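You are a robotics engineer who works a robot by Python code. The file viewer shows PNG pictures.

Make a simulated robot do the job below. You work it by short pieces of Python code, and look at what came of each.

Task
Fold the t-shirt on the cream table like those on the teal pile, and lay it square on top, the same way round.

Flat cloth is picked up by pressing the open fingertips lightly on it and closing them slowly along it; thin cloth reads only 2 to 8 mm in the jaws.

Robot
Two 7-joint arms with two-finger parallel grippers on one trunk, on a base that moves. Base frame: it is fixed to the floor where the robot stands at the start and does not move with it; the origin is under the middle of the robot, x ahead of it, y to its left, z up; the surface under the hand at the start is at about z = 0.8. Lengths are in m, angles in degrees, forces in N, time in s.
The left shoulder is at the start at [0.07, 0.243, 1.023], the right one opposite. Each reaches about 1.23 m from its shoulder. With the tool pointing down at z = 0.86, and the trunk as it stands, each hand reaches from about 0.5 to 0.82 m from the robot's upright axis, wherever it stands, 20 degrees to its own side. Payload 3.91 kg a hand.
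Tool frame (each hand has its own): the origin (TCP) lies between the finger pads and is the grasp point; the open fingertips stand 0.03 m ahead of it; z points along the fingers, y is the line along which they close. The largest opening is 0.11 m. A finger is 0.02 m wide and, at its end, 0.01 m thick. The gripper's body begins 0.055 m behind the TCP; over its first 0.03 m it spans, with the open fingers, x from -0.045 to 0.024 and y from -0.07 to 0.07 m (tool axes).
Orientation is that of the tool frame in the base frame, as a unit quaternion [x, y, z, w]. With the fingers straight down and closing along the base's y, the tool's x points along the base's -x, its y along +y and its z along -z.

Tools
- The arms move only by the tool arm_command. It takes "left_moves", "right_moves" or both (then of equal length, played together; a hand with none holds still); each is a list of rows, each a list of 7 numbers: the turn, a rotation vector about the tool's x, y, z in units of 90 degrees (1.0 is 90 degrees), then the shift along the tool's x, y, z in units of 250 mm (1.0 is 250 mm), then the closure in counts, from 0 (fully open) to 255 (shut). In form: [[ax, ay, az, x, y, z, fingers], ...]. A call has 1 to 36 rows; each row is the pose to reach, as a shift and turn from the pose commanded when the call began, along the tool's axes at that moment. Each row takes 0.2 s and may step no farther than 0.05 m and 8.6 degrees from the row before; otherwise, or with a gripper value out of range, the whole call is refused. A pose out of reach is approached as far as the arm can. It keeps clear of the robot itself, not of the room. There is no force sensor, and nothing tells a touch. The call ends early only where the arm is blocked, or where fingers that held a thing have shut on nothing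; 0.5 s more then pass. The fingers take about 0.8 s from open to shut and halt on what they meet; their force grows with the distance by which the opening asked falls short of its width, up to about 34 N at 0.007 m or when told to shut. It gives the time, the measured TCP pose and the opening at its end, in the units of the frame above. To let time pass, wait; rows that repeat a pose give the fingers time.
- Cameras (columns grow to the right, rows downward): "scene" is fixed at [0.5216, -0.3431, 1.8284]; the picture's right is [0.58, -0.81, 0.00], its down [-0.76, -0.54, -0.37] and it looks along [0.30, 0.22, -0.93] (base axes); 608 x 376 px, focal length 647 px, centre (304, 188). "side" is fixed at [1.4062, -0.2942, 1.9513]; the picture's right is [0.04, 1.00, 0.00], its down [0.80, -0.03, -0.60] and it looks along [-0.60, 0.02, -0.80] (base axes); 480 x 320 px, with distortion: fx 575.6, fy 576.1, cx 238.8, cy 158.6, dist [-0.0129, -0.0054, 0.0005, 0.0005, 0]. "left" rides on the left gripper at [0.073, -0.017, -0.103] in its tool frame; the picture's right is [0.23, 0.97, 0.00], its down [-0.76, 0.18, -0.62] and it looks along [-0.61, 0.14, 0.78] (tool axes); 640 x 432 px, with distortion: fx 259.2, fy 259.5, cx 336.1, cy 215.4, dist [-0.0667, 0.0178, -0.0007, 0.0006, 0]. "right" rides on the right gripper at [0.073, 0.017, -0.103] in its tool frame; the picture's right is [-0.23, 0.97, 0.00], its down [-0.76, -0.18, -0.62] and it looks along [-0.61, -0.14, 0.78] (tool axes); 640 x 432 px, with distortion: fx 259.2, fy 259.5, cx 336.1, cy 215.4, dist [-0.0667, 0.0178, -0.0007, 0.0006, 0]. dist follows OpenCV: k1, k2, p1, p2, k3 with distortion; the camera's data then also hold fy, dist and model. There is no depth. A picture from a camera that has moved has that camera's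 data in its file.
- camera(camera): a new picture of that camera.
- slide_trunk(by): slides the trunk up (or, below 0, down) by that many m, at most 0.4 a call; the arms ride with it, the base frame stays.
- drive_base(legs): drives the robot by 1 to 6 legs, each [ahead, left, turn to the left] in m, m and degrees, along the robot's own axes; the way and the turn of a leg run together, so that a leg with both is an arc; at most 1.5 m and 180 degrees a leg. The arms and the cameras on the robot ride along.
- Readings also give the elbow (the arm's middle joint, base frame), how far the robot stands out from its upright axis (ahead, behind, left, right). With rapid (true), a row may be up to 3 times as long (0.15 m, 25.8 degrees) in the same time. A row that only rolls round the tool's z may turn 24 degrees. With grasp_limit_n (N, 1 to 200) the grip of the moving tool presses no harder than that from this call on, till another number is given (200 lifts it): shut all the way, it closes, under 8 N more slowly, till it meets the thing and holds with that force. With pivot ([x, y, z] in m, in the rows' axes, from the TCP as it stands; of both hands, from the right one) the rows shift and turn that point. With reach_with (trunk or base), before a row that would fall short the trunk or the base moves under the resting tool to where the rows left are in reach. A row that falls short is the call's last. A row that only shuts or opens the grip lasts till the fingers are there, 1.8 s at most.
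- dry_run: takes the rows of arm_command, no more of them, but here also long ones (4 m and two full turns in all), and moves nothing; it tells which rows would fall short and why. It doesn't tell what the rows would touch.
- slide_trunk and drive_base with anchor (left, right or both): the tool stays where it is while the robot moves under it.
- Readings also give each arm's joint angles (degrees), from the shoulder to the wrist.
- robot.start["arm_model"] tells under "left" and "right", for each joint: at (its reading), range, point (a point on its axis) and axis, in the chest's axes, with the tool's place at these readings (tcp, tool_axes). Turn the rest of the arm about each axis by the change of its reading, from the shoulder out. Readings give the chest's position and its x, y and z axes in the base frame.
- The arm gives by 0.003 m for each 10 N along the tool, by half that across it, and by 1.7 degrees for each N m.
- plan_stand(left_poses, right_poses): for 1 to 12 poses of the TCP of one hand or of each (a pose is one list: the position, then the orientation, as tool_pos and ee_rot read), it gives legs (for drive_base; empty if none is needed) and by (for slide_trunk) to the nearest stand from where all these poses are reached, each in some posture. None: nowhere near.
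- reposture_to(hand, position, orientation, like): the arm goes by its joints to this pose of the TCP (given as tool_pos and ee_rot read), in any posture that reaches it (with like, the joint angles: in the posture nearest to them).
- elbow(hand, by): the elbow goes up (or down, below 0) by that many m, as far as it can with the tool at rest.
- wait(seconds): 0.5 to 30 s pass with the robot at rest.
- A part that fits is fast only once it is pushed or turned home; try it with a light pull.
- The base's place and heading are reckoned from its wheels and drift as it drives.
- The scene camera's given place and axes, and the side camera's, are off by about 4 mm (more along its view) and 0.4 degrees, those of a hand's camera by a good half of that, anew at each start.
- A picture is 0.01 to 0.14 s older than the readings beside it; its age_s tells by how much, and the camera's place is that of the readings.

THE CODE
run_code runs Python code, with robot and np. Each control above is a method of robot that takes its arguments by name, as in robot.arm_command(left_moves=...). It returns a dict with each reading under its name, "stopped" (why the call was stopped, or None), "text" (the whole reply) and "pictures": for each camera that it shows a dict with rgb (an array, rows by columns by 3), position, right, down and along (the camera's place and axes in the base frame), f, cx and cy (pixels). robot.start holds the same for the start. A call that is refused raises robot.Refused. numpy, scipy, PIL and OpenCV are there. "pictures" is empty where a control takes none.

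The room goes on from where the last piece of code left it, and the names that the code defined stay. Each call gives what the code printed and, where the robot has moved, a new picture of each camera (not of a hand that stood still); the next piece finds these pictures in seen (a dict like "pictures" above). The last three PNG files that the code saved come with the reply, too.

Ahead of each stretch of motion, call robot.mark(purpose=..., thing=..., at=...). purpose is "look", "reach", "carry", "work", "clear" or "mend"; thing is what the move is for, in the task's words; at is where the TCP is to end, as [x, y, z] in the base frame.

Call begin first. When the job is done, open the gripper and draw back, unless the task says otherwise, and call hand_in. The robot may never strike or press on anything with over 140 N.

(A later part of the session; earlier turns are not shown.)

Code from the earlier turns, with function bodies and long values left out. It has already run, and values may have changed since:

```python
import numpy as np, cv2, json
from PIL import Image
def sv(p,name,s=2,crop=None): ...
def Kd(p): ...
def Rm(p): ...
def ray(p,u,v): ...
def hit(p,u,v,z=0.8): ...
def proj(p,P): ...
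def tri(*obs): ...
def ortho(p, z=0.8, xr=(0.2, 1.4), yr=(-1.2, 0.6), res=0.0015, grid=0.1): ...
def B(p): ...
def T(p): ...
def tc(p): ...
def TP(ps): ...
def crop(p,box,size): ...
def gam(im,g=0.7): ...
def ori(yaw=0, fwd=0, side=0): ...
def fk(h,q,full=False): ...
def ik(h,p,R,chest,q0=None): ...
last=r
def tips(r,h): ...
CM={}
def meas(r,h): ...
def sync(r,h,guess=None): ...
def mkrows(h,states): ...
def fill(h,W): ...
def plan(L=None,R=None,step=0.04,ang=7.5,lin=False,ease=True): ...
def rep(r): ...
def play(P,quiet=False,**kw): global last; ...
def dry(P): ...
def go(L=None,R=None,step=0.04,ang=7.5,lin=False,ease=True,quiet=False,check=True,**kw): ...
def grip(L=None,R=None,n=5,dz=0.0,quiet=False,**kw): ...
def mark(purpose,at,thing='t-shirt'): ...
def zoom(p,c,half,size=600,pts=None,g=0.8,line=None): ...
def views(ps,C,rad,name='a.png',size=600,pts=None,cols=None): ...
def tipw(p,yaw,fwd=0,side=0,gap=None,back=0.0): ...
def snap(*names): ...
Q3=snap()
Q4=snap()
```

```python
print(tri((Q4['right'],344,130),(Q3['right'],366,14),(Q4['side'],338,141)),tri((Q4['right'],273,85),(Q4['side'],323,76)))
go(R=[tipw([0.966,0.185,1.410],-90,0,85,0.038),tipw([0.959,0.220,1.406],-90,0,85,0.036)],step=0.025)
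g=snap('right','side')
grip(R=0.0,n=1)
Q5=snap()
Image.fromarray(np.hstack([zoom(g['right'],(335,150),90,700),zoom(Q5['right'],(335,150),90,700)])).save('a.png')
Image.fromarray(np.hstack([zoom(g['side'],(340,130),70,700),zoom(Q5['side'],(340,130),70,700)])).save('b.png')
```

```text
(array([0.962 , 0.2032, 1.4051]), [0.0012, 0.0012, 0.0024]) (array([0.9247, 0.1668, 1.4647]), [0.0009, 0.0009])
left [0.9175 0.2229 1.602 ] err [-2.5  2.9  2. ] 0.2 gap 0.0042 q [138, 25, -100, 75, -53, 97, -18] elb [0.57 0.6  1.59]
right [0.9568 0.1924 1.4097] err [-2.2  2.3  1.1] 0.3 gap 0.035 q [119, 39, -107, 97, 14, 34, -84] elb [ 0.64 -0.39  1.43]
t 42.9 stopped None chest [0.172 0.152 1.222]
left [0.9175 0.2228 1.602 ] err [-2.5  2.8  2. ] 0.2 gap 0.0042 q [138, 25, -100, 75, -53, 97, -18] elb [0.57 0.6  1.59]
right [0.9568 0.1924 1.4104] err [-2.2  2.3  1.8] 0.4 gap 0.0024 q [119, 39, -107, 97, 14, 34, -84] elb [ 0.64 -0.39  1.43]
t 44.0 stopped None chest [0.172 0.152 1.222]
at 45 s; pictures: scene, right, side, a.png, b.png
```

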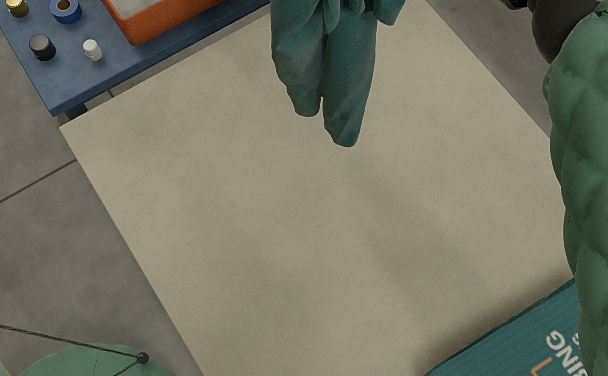

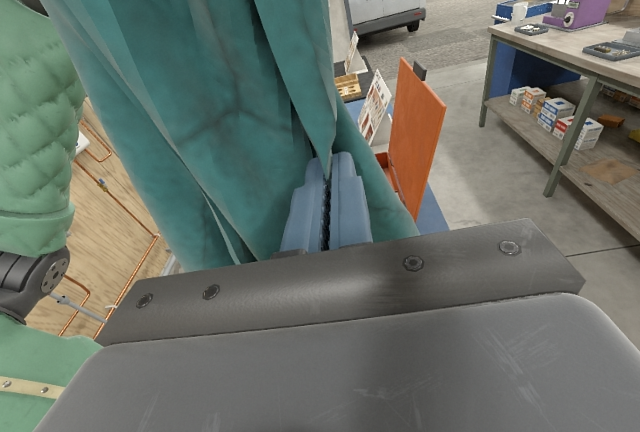

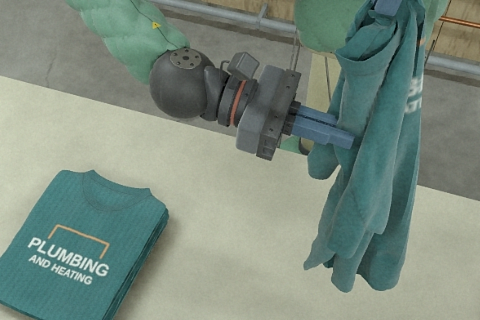

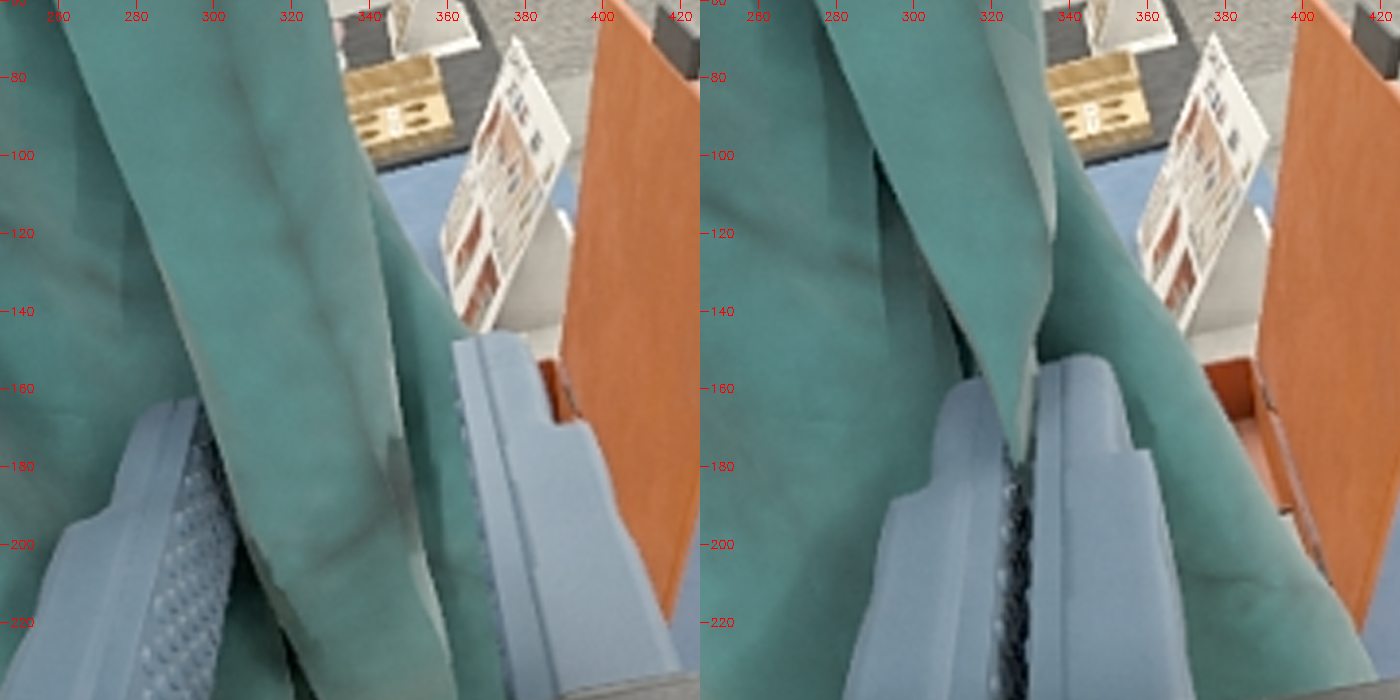

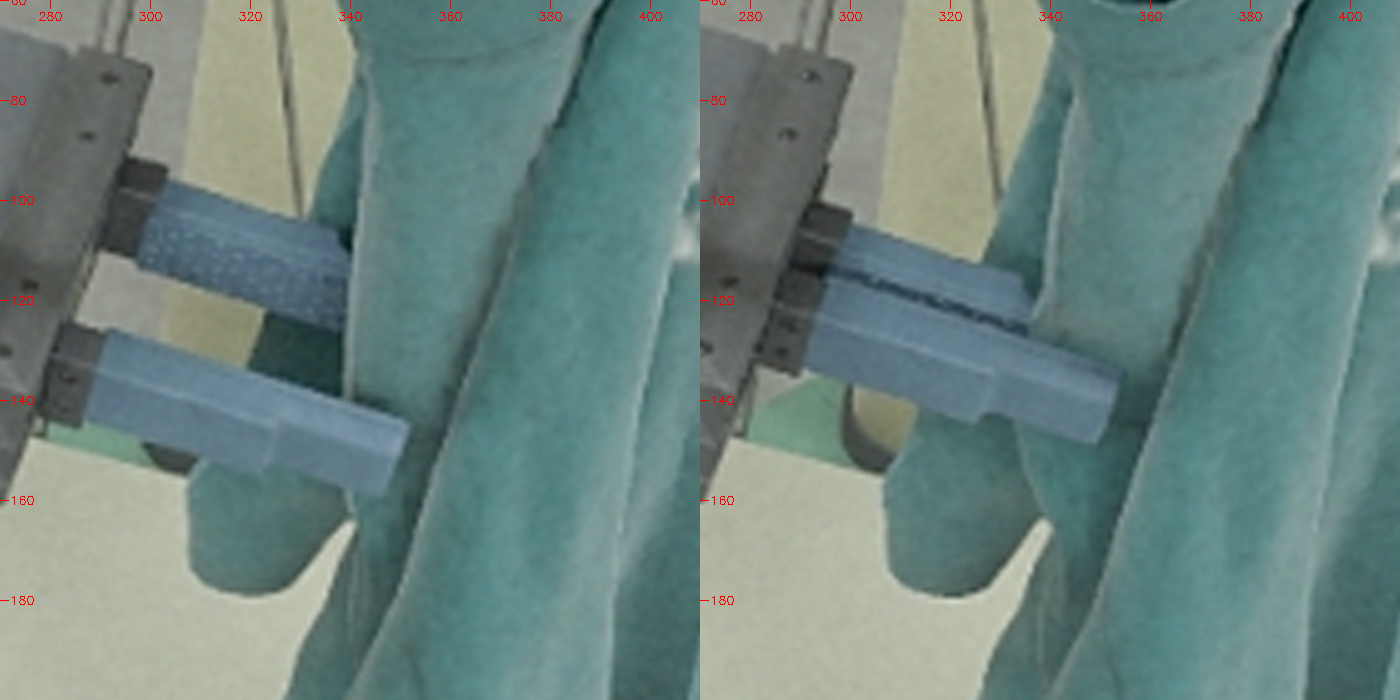

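```python
mark('work',tipw([0.95,0.06,1.60],-90,0,35),'t-shirt')
go(L=[tipw([0.935,0.225,1.57],100,5,-15),tipw([0.95,0.215,1.55],90,0,-30)],
   R=[tipw([0.955,0.10,1.47],-90,0,62),tipw([0.95,0.06,1.60],-90,0,35)],step=0.035)
assert last['right_finger_gap']>0.0012
grip(L=0.05,n=1,quiet=True)
mark('reach',tipw([0.95,0.12,1.25],90,0,-80),'t-shirt other shoulder')
go(L=[tipw([0.95,0.27,1.57],90,0,-38),tipw([0.95,0.33,1.47],90,0,-60),tipw([0.95,0.32,1.33],90,0,-82)])
Q6=snap()
Image.fromarray(zoom(Q6['side'],(265,150),150,1100,g=0.9)).save('a.png')
Image.fromarray(zoom(Q6['left'],(335,125),125,1000,g=0.9)).save('b.png')
```

```text
left [0.9476 0.234  1.5793] err [-2.4  4.   3.3] 0.6 gap 0.004 q [127, 29, -90, 72, -44, 92, -37] elb [0.61 0.64 1.52]
right [0.9472 0.0491 1.6258] err [-2.8  6.3  1.2] 0.5 gap 0.0024 q [146, 28, -122, 69, -17, 86, -52] elb [ 0.53 -0.31  1.62]
t 47.2 stopped None chest [0.172 0.153 1.222]
left [0.9486 0.3513 1.3359] err [-1.4  1.6  1.7] 0.3 gap 0.0506 q [92, 56, -77, 98, -19, 53, -65] elb [0.55 0.83 1.24]
right [0.9481 0.048  1.6259] err [-1.9  5.2  1.3] 0.3 gap 0.0024 q [146, 28, -122, 69, -17, 86, -52] elb [ 0.53 -0.31  1.62]
t 52.4 stopped None chest [0.171 0.154 1.22 ]
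at 53 s; pictures: scene, right, left, side, a.png, b.png
```

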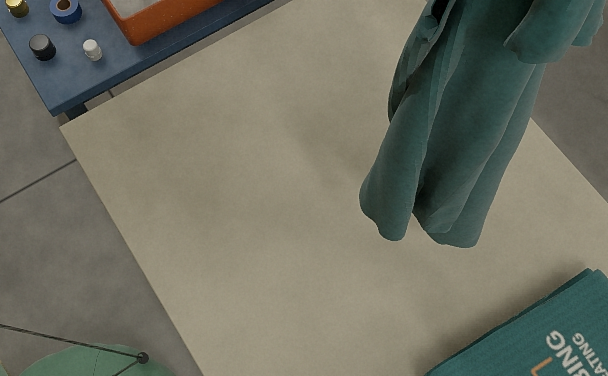

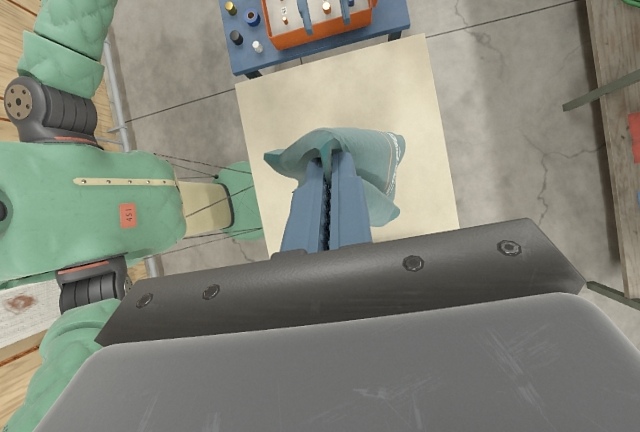

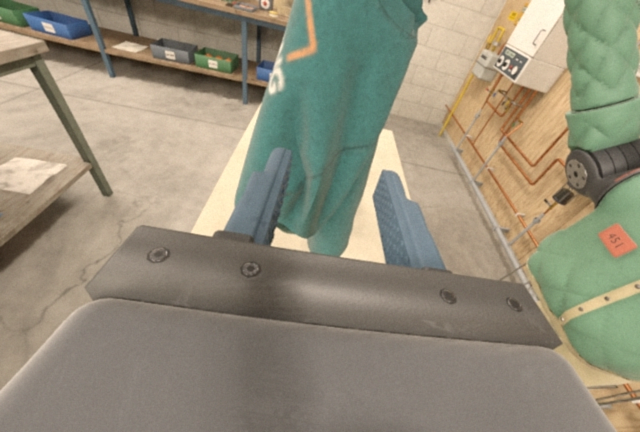

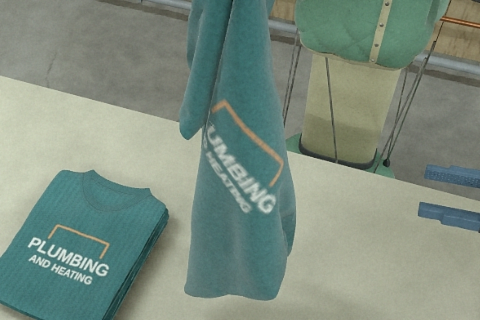

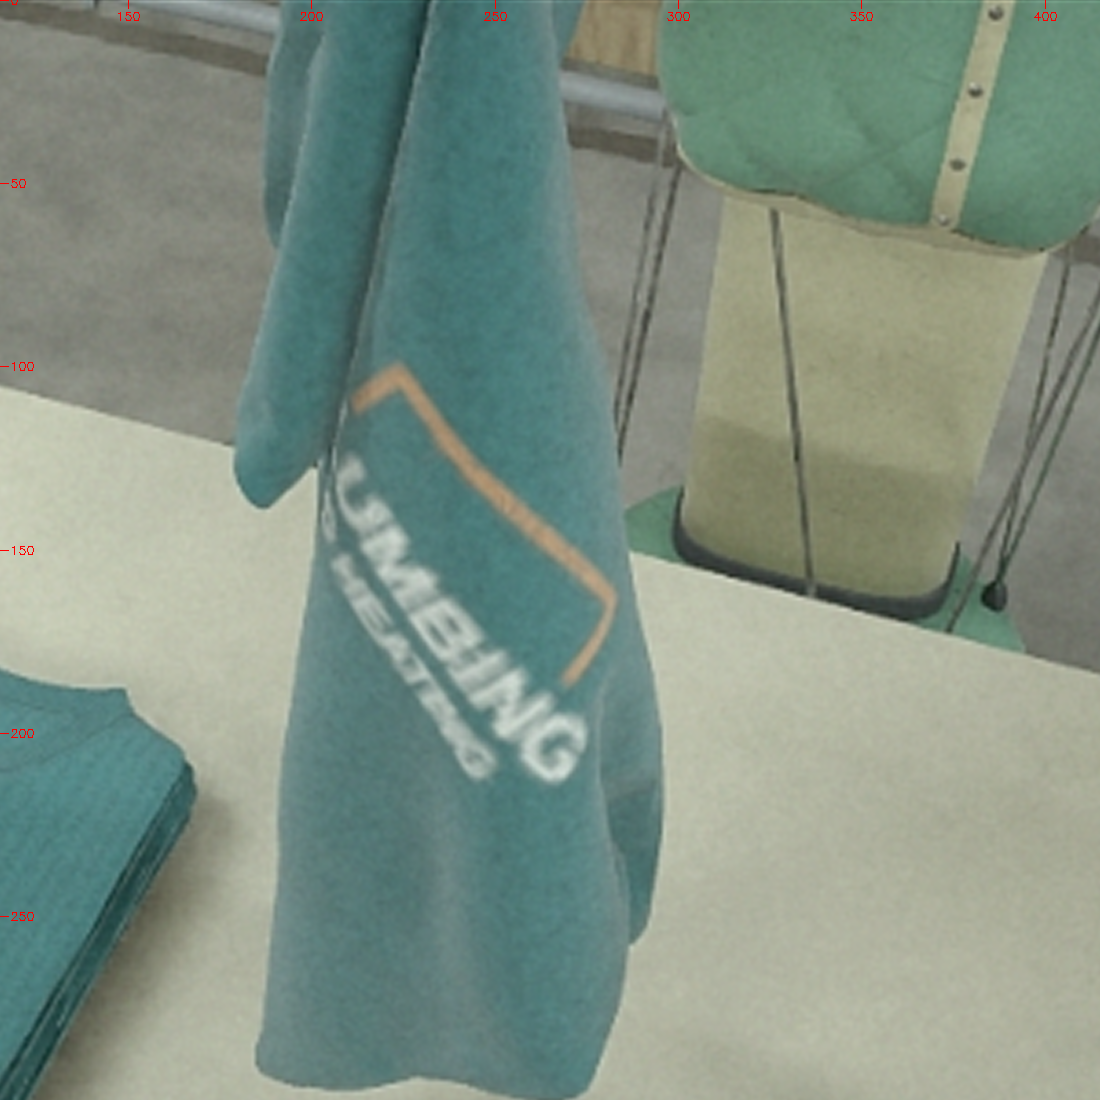

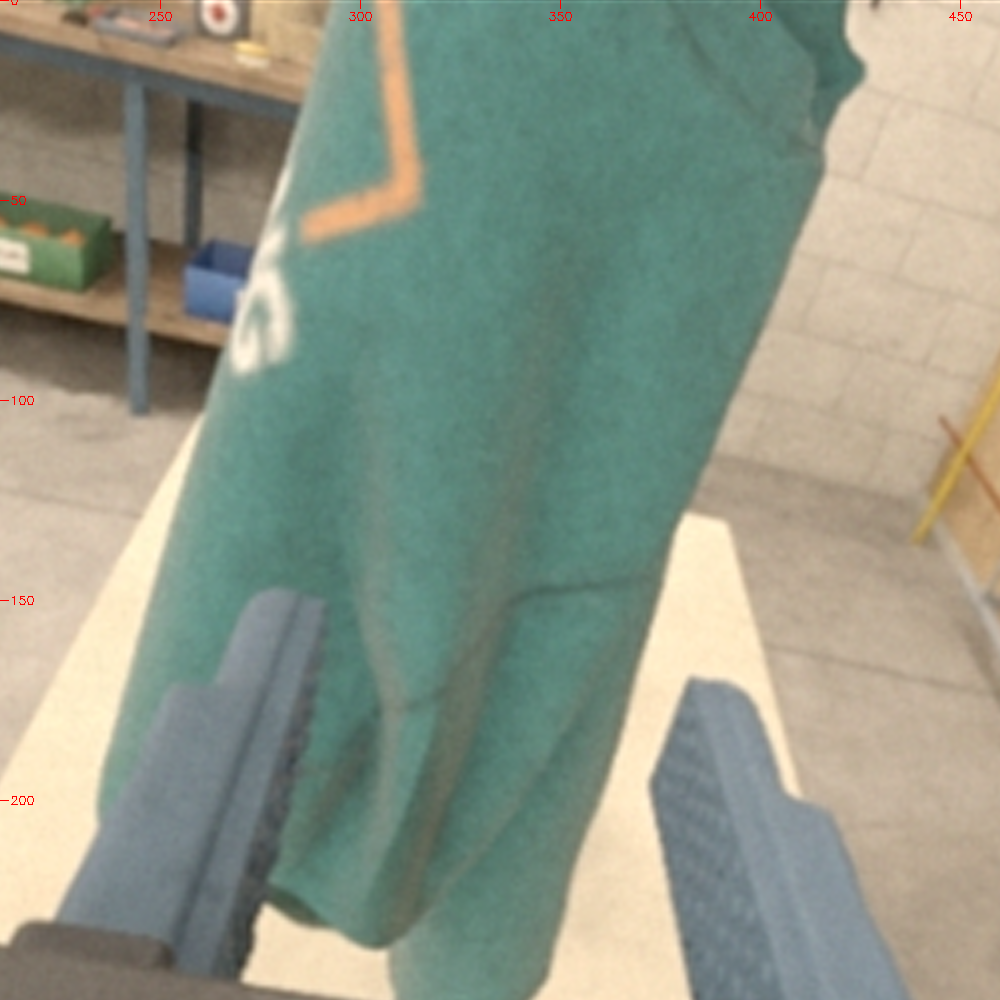

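```python
print(tri((Q6['left'],340,149),(Q6['side'],294,210)),tri((Q6['left'],314,50),(Q6['side'],282,162)))
o,rr=ray(Q6['left'],376,144);hp=tips(last,'right').mean(0)
for d in(0.32,0.35,0.38,0.41): print(d,(o+d*rr).round(3),np.linalg.norm(o+d*rr-hp).round(3),proj(Q6['scene'],o+d*rr),proj(Q6['right'],o+d*rr))
print(tri((Q6['left'],426,18),(Q6['right'],264,155)))
Image.fromarray(zoom(Q6['right'],(335,175),80,900,g=0.9)).save('a.png')
```

```text
(array([0.9459, 0.1566, 1.2339]), [0.0212, 0.0212]) (array([0.9788, 0.1393, 1.348 ]), [0.0026, 0.0026])
0.32 [0.891 0.171 1.274] 0.349 [[368.32667683  21.80349993]] [[318.57513829 137.82852058]]
0.35 [0.884 0.145 1.26 ] 0.357 [[376.14762851  50.23004821]] [[319.00262386 153.47980242]]
0.38 [0.877 0.119 1.246] 0.367 [[383.88698175  78.36001344]] [[319.41269694 168.21760029]]
0.41 [0.871 0.094 1.232] 0.379 [[391.54600695 106.19801304]] [[319.80587987 182.10355466]]
(array([0.8552, 0.1238, 1.4062]), [0.0223, 0.0223])
at 53 s; pictures: a.png
```

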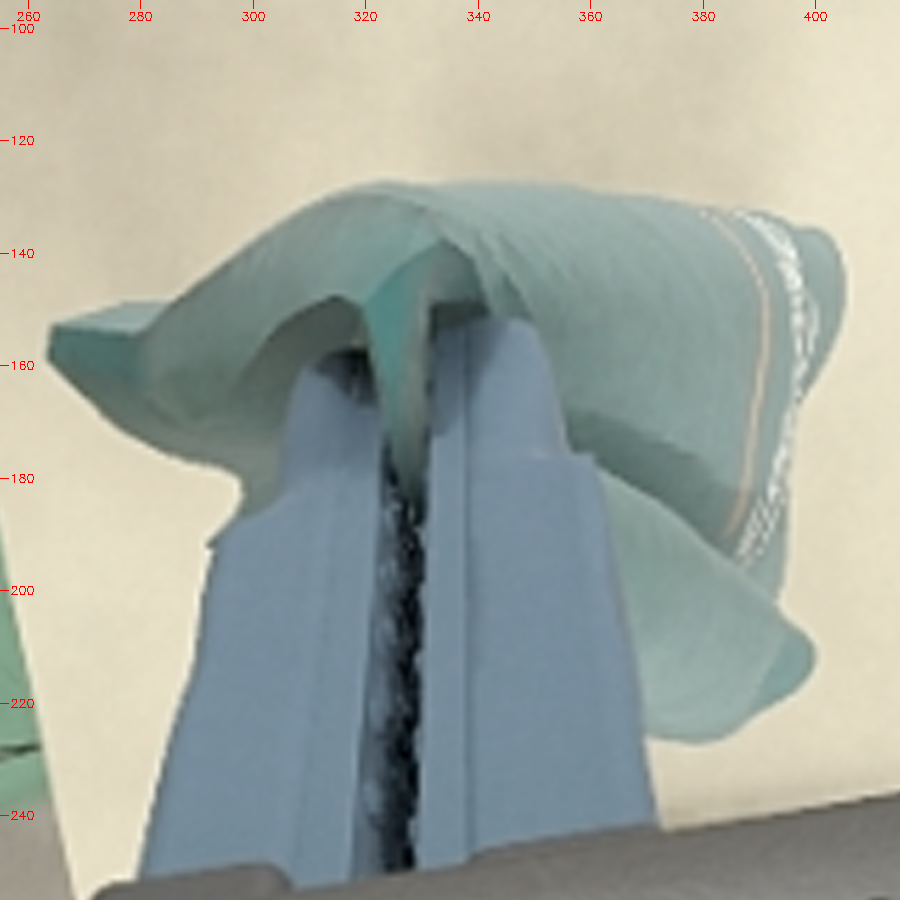

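```python
def az(yaw,side,d):
    a=np.radians(d);return (yaw+d,-side*np.sin(a),side*np.cos(a))
go(L=[tipw([0.955,0.135,1.235],*az(90,-85,30),0.05,0.12)],R=[tipw([0.95,0.06,1.60],*az(-90,35,-70))],ang=6)
robot.wait(seconds=1.0)
Q7=snap()
Image.fromarray(zoom(Q7['side'],(265,170),130,1000,g=0.9)).save('a.png')
Image.fromarray(zoom(Q7['left'],(335,125),125,1000,g=0.9)).save('b.png')
```

```text
left [0.8783 0.265  1.2499] err [-2.   0.6  1.8] 0.5 gap 0.0506 q [111, 59, -109, 124, -41, -2, -41] elb [0.51 0.85 1.32]
right [0.9299 0.056  1.6264] err [-3.9  1.9  1.8] 0.4 gap 0.0024 q [152, 30, -118, 86, -57, 72, 30] elb [ 0.48 -0.33  1.64]
t 58.2 stopped None chest [0.17  0.154 1.223]
at 60 s; pictures: scene, right, left, side, a.png, b.png
```

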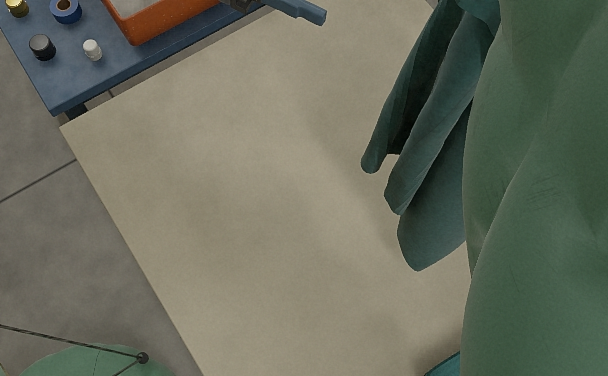

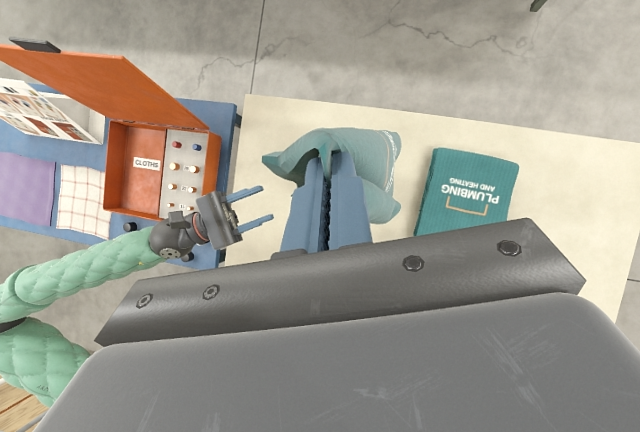

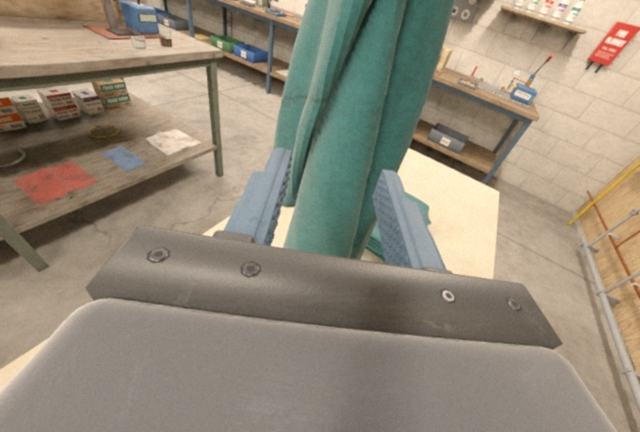

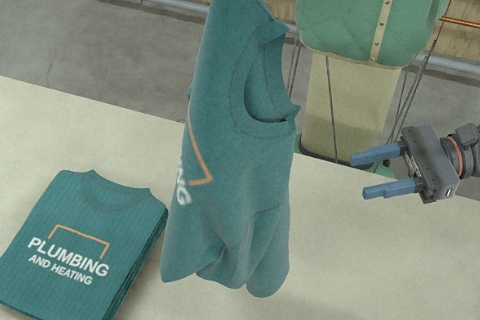

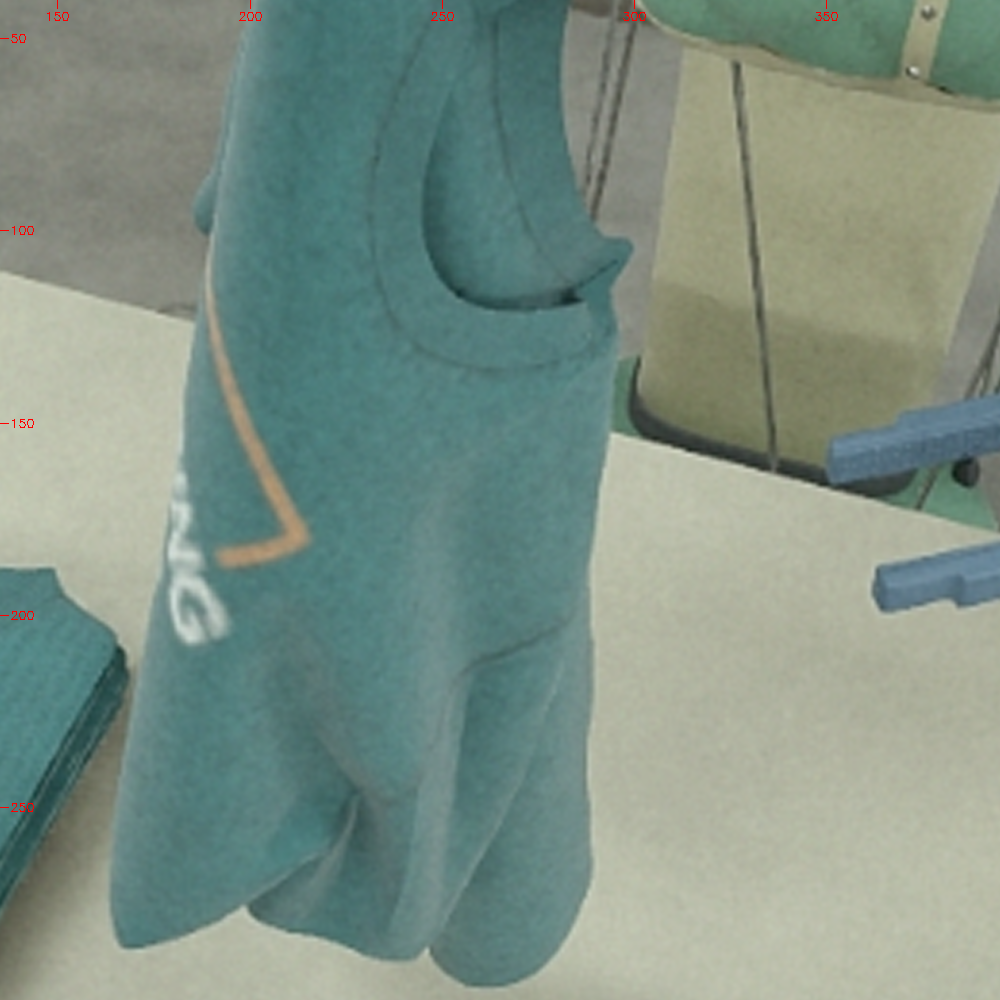

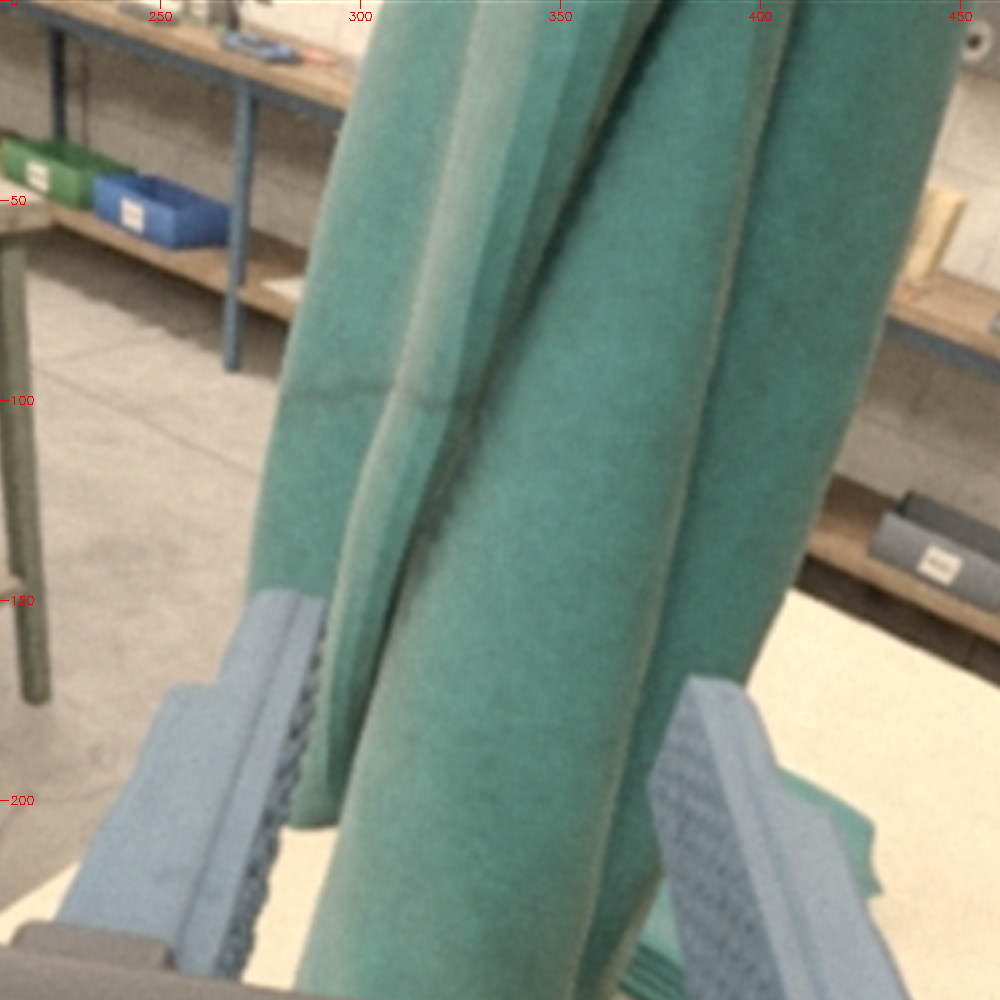

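```python
X,e=tri((Q7['left'],314,99),(Q7['side'],286,201));print(X,e)
assert max(e)<0.008
o3=az(90,-85,30);zd=ori(*o3).apply([0,0,1])
tg=X+0.02*zd+np.array([0.002,0.0,0.0])
mark('reach',tipw(tg,*o3),'t-shirt other shoulder')
go(L=[tipw(tg,*o3,0.042,0.05),tipw(tg,*o3,0.04)],step=0.03)
g=snap('left','side')
Image.fromarray(np.hstack([zoom(g['left'],(335,150),90,700),zoom(g['side'],(290,200),70,700)])).save('a.png')
```

```text
[0.9685 0.1494 1.2463] [0.0017, 0.0017]
left [0.9651 0.1591 1.2487] err [-0.4  1.1  1.5] 0.2 gap 0.0407 q [110, 44, -109, 112, -38, -7, -40] elb [0.61 0.75 1.35]
right [0.931  0.0552 1.6271] err [-2.9  1.1  2.5] 0.2 gap 0.0024 q [152, 30, -118, 85, -57, 72, 29] elb [ 0.48 -0.33  1.64]
t 62.6 stopped None chest [0.171 0.153 1.223]
at 63 s; pictures: scene, left, side, a.png
```

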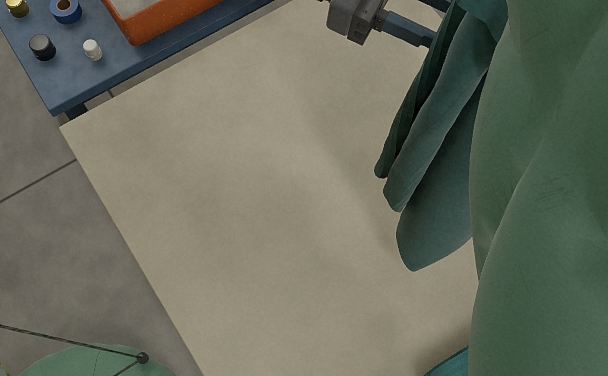

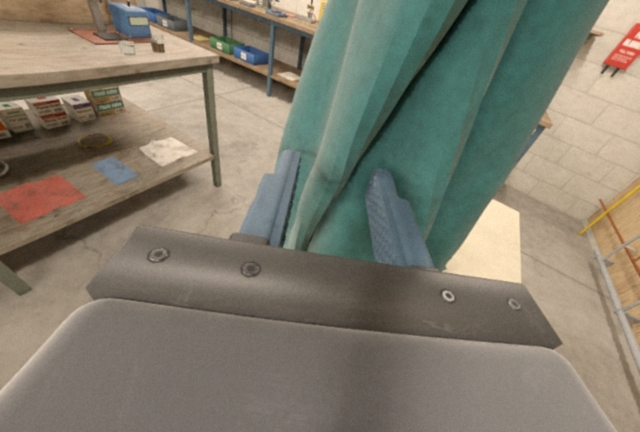

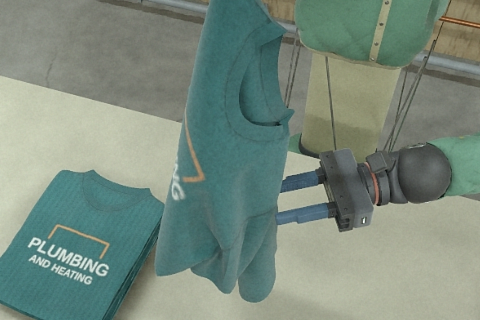

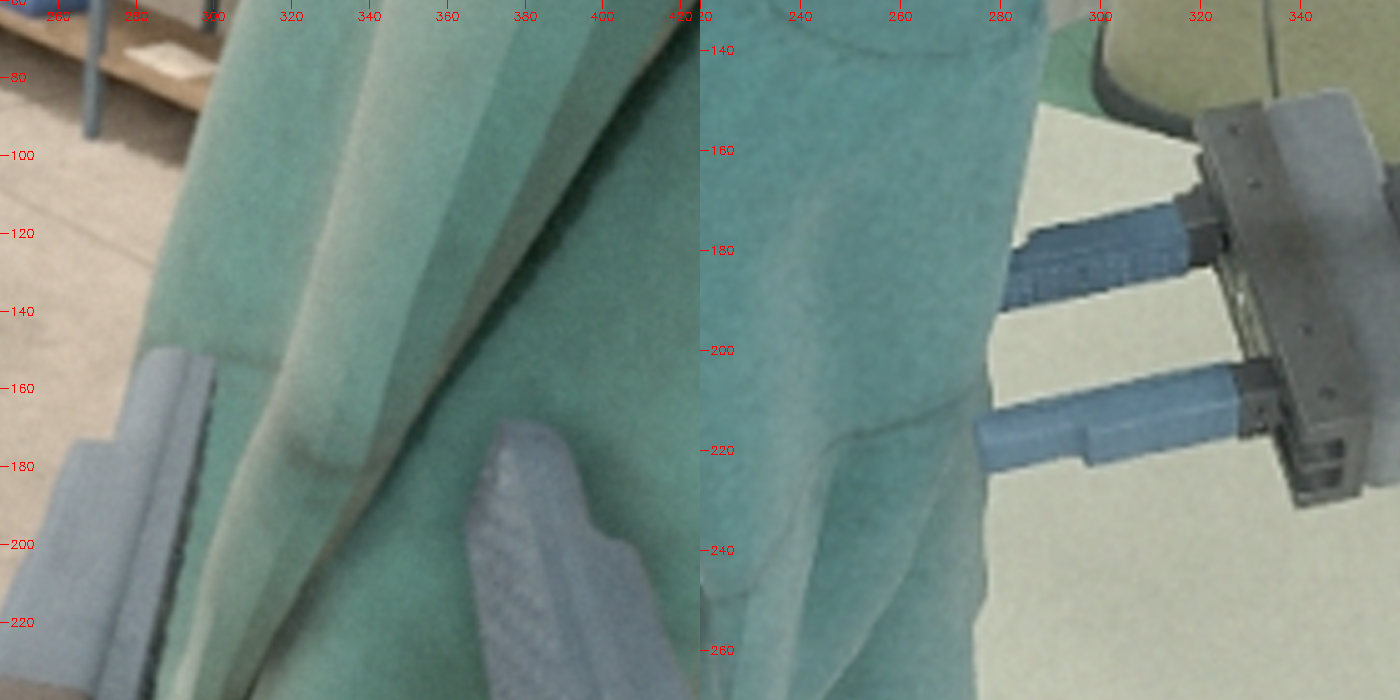

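```python
X2,e=tri((g['left'],328,178),(g['side'],274,209));p,R=meas(last,'left');print(X2,e,R.inv().apply(X2-p))
piv=CM['left'][0]+CM['left'][1].apply([0,0.0125,0.035])
o4=az(90,-85,-5);tg2=piv-ori(*o4).apply([0,0.0185,0])
go(L=[tipw(tg2,*o4,0.037)],ang=6)
g=snap('left','side')
Image.fromarray(np.hstack([zoom(g['left'],(335,150),90,700),zoom(g['side'],(290,210),70,700)])).save('a.png')
```

```text
[0.9829 0.1352 1.2419] [0.0, 0.0] [-0.00425092 -0.00353234  0.03009325]
left [0.9911 0.1509 1.2487] err [-2.   1.2  2. ] 0.1 gap 0.0376 q [80, 37, -70, 92, -29, 46, -66] elb [0.67 0.7  1.16]
right [0.9304 0.0551 1.6268] err [-3.5  1.   2.2] 0.2 gap 0.0024 q [152, 30, -118, 86, -57, 72, 29] elb [ 0.48 -0.33  1.64]
t 66.0 stopped None chest [0.172 0.153 1.223]
at 66 s; pictures: scene, left, side, a.png
```

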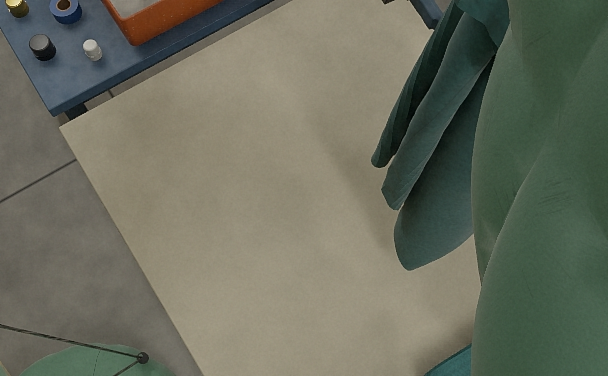

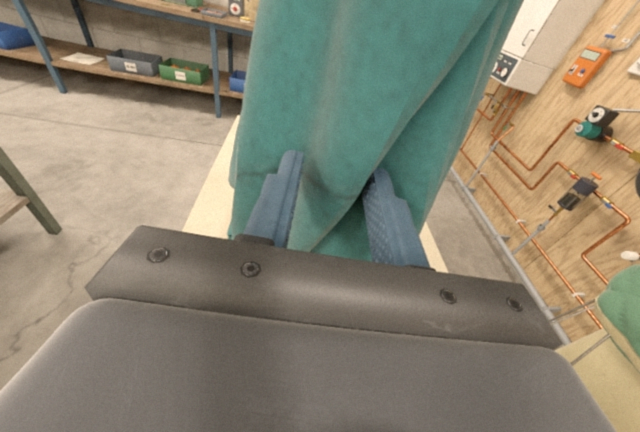

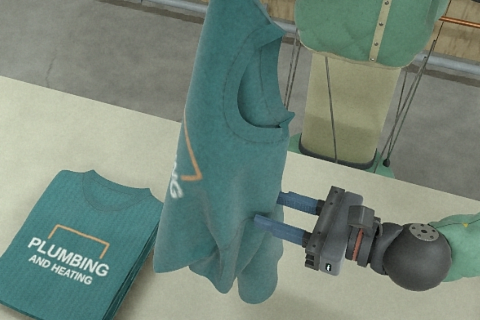

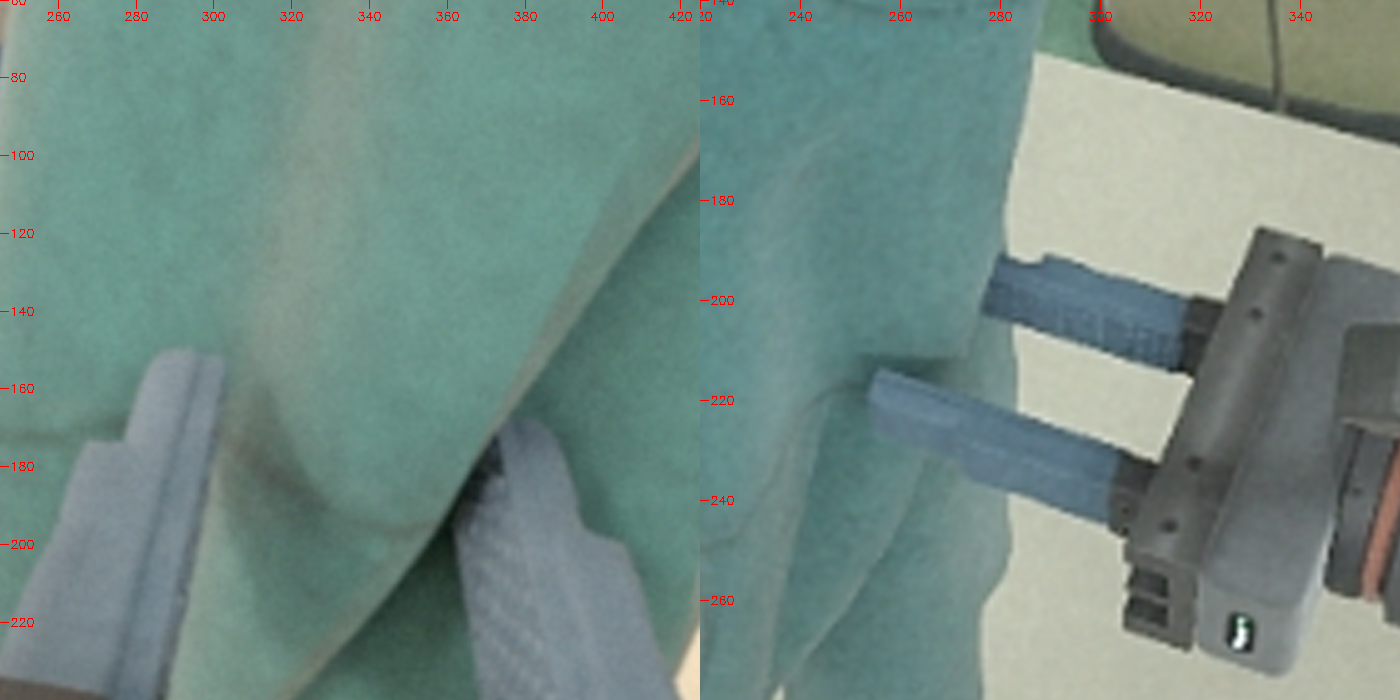

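```python
grip(L=0.0,n=1)
g=snap('left')
assert last['left_finger_gap']>0.0012
mark('work',tipw([0.88,0.38,1.50],90,15,-20),'t-shirt')
go(L=[tipw([0.96,0.27,1.32],90,0,-60),tipw([0.88,0.378,1.50],90,15,-20)],
   R=[tipw([0.93,0.03,1.56],-130,22,20),tipw([0.88,0.012,1.50],-90,15,20)],step=0.035,ang=7)
Q8=snap()
Image.fromarray(zoom(g['left'],(335,150),90,700)).save('a.png')
sv(Q8['side'],'b.png',2.5)
```

```text
left [0.9913 0.151  1.2485] err [-1.8  1.2  1.8] 0.3 gap 0.0024 q [80, 37, -70, 92, -29, 46, -66] elb [0.67 0.7  1.16]
right [0.9306 0.0552 1.6266] err [-3.2  1.1  2. ] 0.2 gap 0.0024 q [152, 30, -118, 86, -57, 72, 29] elb [ 0.48 -0.33  1.64]
t 67.7 stopped None chest [0.172 0.153 1.223]
left [0.8699 0.3894 1.529 ] err [-2.5  1.3  1.8] 0.1 gap 0.0024 q [127, 48, -86, 95, -61, 93, -36] elb [0.53 0.78 1.46]
right [0.869  0.0043 1.5288] err [-3.4  2.4  1.6] 0.2 gap 0.0024 q [141, 44, -105, 96, -52, 82, -35] elb [ 0.51 -0.43  1.54]
t 71.7 stopped None chest [0.17  0.153 1.223]
at 72 s; pictures: scene, right, left, side, a.png, b.png
```

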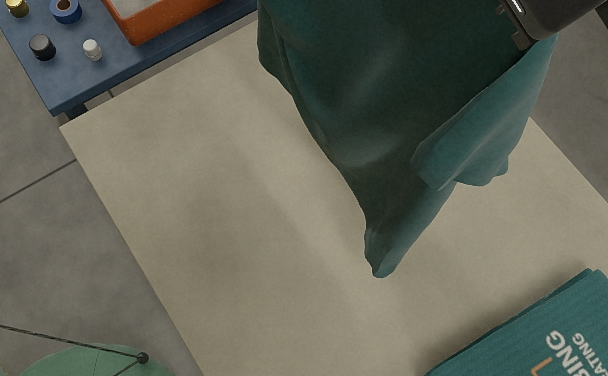

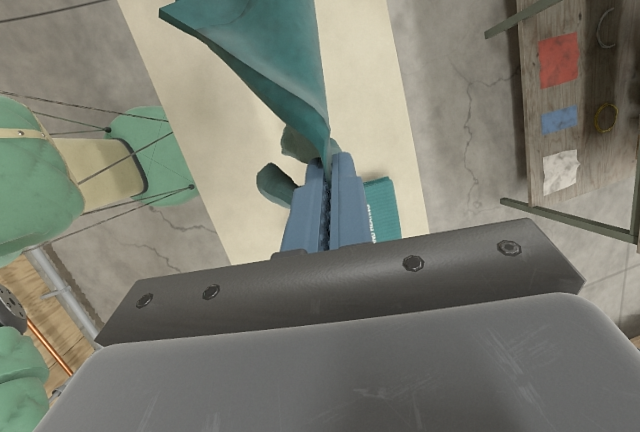

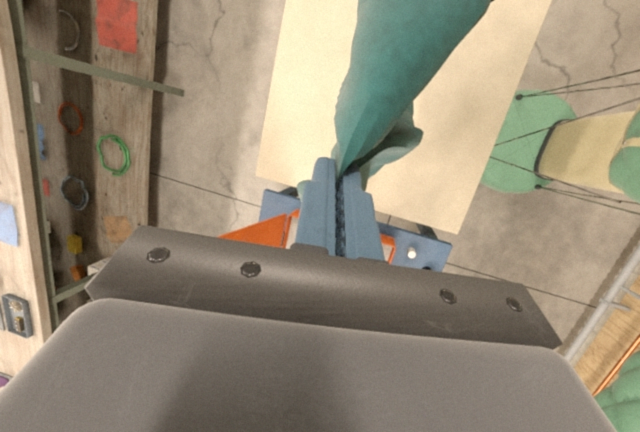

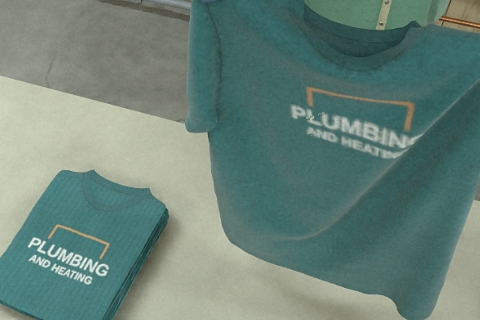

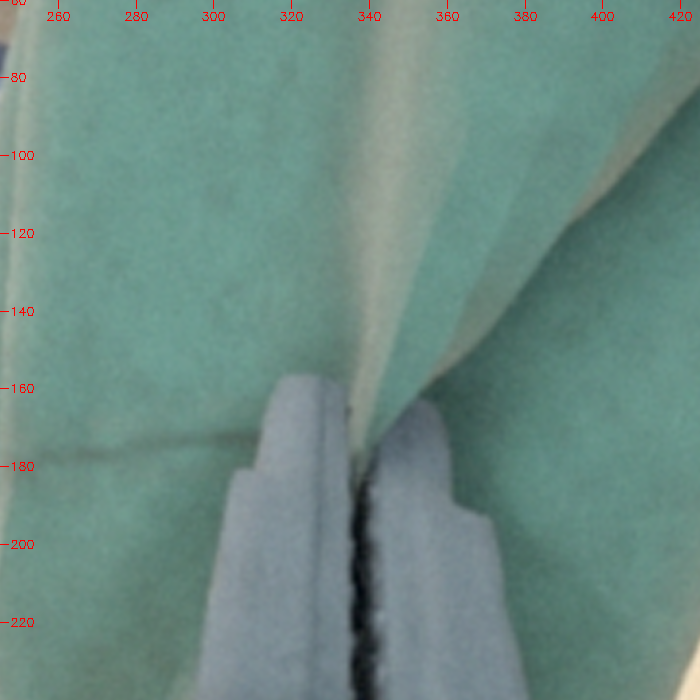

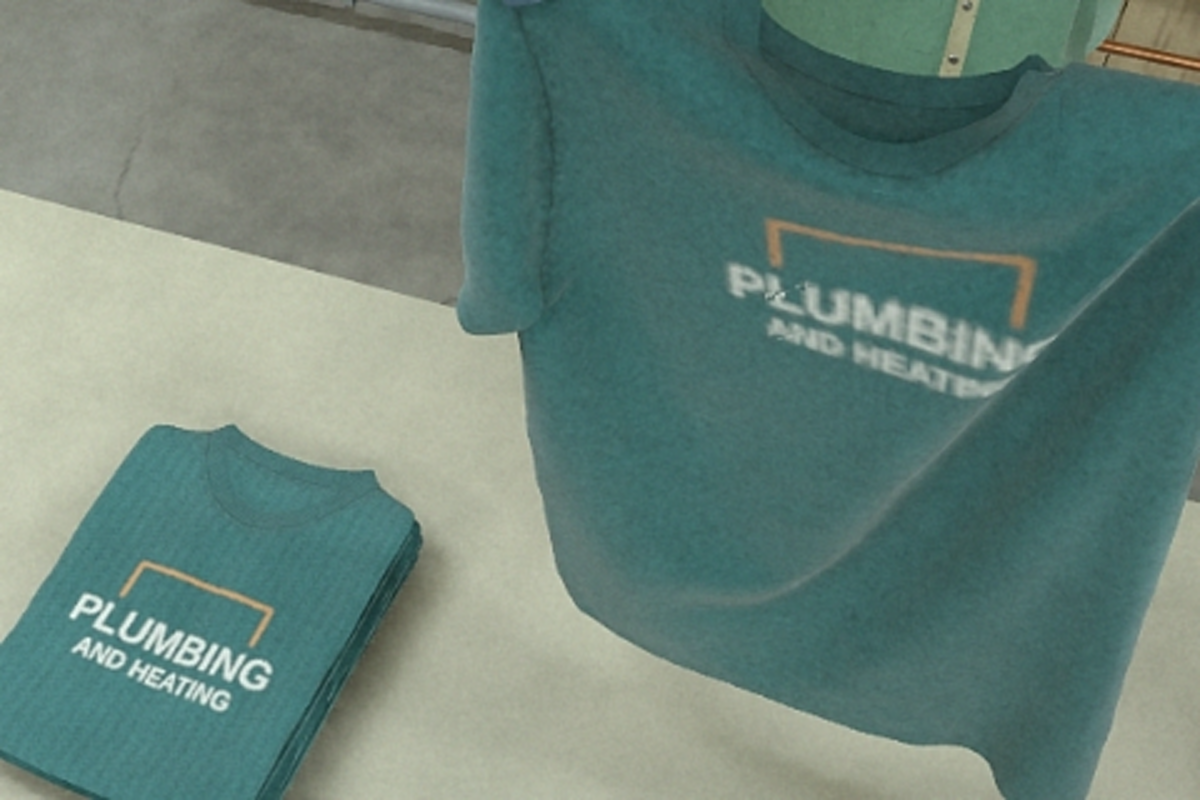

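```python
Q8=snap()
print(tri((Q8['scene'],381,277),(Q8['right'],270,180)),tri((Q8['scene'],381,277),(Q8['right'],290,152)))
for uv in[(232,243),(300,277),(385,300)]:
    o,rr=ray(Q8['side'],*uv);print([ (o+rr*(u-o[0])/rr[0]).round(3) for u in(0.86,0.88,0.9)])
for uv in[(381,277),(330,165),(262,66)]:
    o,rr=ray(Q8['scene'],*uv);print([ (o+rr*(u-o[0])/rr[0]).round(3) for u in(0.86,0.88,0.9)])
VC=0.2
def pair(u,z,half,fwd,side,gap=None,vc=None):
    vc=VC if vc is None else vc
    return tipw([u,vc+half,z],90,fwd,-side,gap),tipw([u,vc-half,z],-90,fwd,side,gap)
def pairs(lst):
    w=[pair(*a) for a in lst];return dict(L=[x[0] for x in w],R=[x[1] for x in w])
W=pairs([(0.68,1.48,0.192,0,30),(0.48,1.45,0.194,-15,40),(0.49,1.25,0.194,-30,35),(0.55,1.0,0.194,-42,25),(0.68,0.90,0.194,-45,15),(0.9,0.87,0.194,-35,10),(1.12,0.83,0.194,-20,10)])
Pl=plan(**W);print(len(Pl['left']),dry(Pl))
for h in('left','right'):
    q=last[h+'_joint angles']
    for s in Pl[h][::4]:
        q,e=ik(h,s[:3],ori(*s[3:6]),T(last['chest position']),q);print(h,s[:3].round(2),q,e)
```

```text
(array([ 0.7914, -0.0248,  1.0724]), [0.0007, 0.0007]) (array([0.8497, 0.0117, 0.8266]), [0.0023, 0.0023])
[array([0.86 , 0.024, 0.862]), array([0.88 , 0.032, 0.901]), array([0.9  , 0.039, 0.94 ])]
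[array([0.86 , 0.18 , 0.801]), array([0.88 , 0.181, 0.842]), array([0.9  , 0.183, 0.884])]
[array([0.86 , 0.362, 0.815]), array([0.88 , 0.357, 0.856]), array([0.9  , 0.352, 0.896])]
[array([0.86 , 0.015, 0.789]), array([0.88 , 0.027, 0.706]), array([0.9  , 0.039, 0.623])]
[array([0.86 , 0.173, 0.944]), array([0.88 , 0.198, 0.874]), array([0.9  , 0.223, 0.803])]
[array([0.86 , 0.362, 0.969]), array([0.88 , 0.401, 0.9  ]), array([0.9  , 0.441, 0.832])]
38 right hand would fall short: row 14 (row 14: joint 4 at its end (1 is at the shoulder); short by 0.06 m and 3.0 degrees; another posture of the arm reaches the last pose; with reach_with the robot looks for a place from which the rows are in reach)
left [0.85 0.39 1.53] [126.  50. -86.  96. -59.  93. -35.] 0.0
left [0.7  0.41 1.51] [128.  61. -83. 111. -42.  93. -25.] 0.0
left [0.54 0.41 1.49] [131.  71. -79. 125. -24.  88. -17.] 0.0
left [0.49 0.41 1.37] [124.  79. -84. 136. -18.  85. -20.] 0.0
left [0.51 0.41 1.22] [112.  81. -95. 142. -29.  83. -27.] 0.0
left [0.55 0.41 1.06] [  99.   75. -106.  138.  -44.   81.  -34.] 0.0
left [0.65 0.4  0.94] [  92.   62. -111.  122.  -52.   83.  -39.] 0.0
left [0.8  0.4  0.91] [  91.   49. -111.  101.  -54.   89.  -45.] 0.0
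left [0.96 0.4  0.89] [  90.   39. -110.   80.  -58.   90.  -54.] 0.0
left [1.11 0.4  0.86] [  86.   26. -109.   52.  -61.   88.  -68.] 0.0
right [0.85 0.   1.53] [ 139.   44. -105.   97.  -51.   81.  -36.] 0.0
right [ 0.7  -0.01  1.51] [ 143.   54. -101.  112.  -36.   81.  -27.] 0.0
right [ 0.54 -0.01  1.49] [146.  64. -97. 127. -21.  76. -19.] 0.0
right [ 0.49 -0.01  1.37] [ 140.   69. -101.  139.  -16.   72.  -21.] 0.0
right [ 0.51 -0.01  1.22] [ 82.  66. -62. 142. -35.  79. -12.] 1.2
right [ 0.55 -0.01  1.06] [ 70.  64. -74. 139. -50.  80. -18.] 0.0
right [ 0.65 -0.    0.94] [ 67.  54. -82. 122. -58.  89. -24.] 0.0
right [0.8  0.   0.91] [ 71.  44. -84. 101. -63.  98. -31.] 0.0
right [0.96 0.   0.89] [ 75.  34. -86.  80. -71. 100. -43.] 0.0
right [1.11 0.   0.86] [ 77.  21. -88.  52. -78.  95. -60.] 0.0
at 74 s; pictures: scene, side
```

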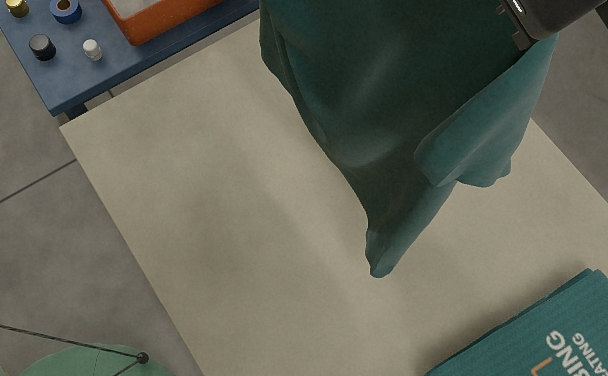

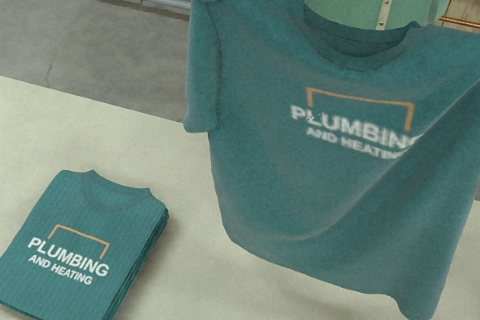

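```python
W=pairs([(0.68,1.495,0.191,-5,42),(0.49,1.485,0.192,-22,42),(0.495,1.39,0.193,-32,38),(0.56,1.22,0.194,-40,30),(0.59,1.02,0.194,-45,22),(0.69,0.90,0.194,-48,15),(0.88,0.865,0.194,-40,12),(1.06,0.845,0.194,-28,12)])
Pl=plan(**W,step=0.041);print(len(Pl['left']));t=dry(Pl);print(t)
if 'every row' in t:
    mark('work',W['L'][-1],'t-shirt');play(Pl)
    Q9=snap()
    Image.fromarray(np.hstack([gam(ortho(Q9[k],z=0.805,xr=(0.45,1.3),yr=(-0.2,0.6),res=0.0011),0.8) for k in('scene','side')])).save('a.png')
```

```text
36
every row is in reach
left [1.0733 0.4007 0.8719] err [-0.7  0.7  1. ] 0.3 gap 0.0024 q [86, 29, -104, 59, -61, 93, -64] elb [0.71 0.64 1.18]
right [1.0737e+00 5.0000e-04 8.7240e-01] err [-0.3  0.5  1.5] 0.3 gap 0.0024 q [94, 24, -120, 61, -48, 85, -62] elb [ 0.75 -0.27  1.24]
t 82.7 stopped None chest [0.175 0.153 1.222]
at 83 s; pictures: scene, right, left, side, a.png
```

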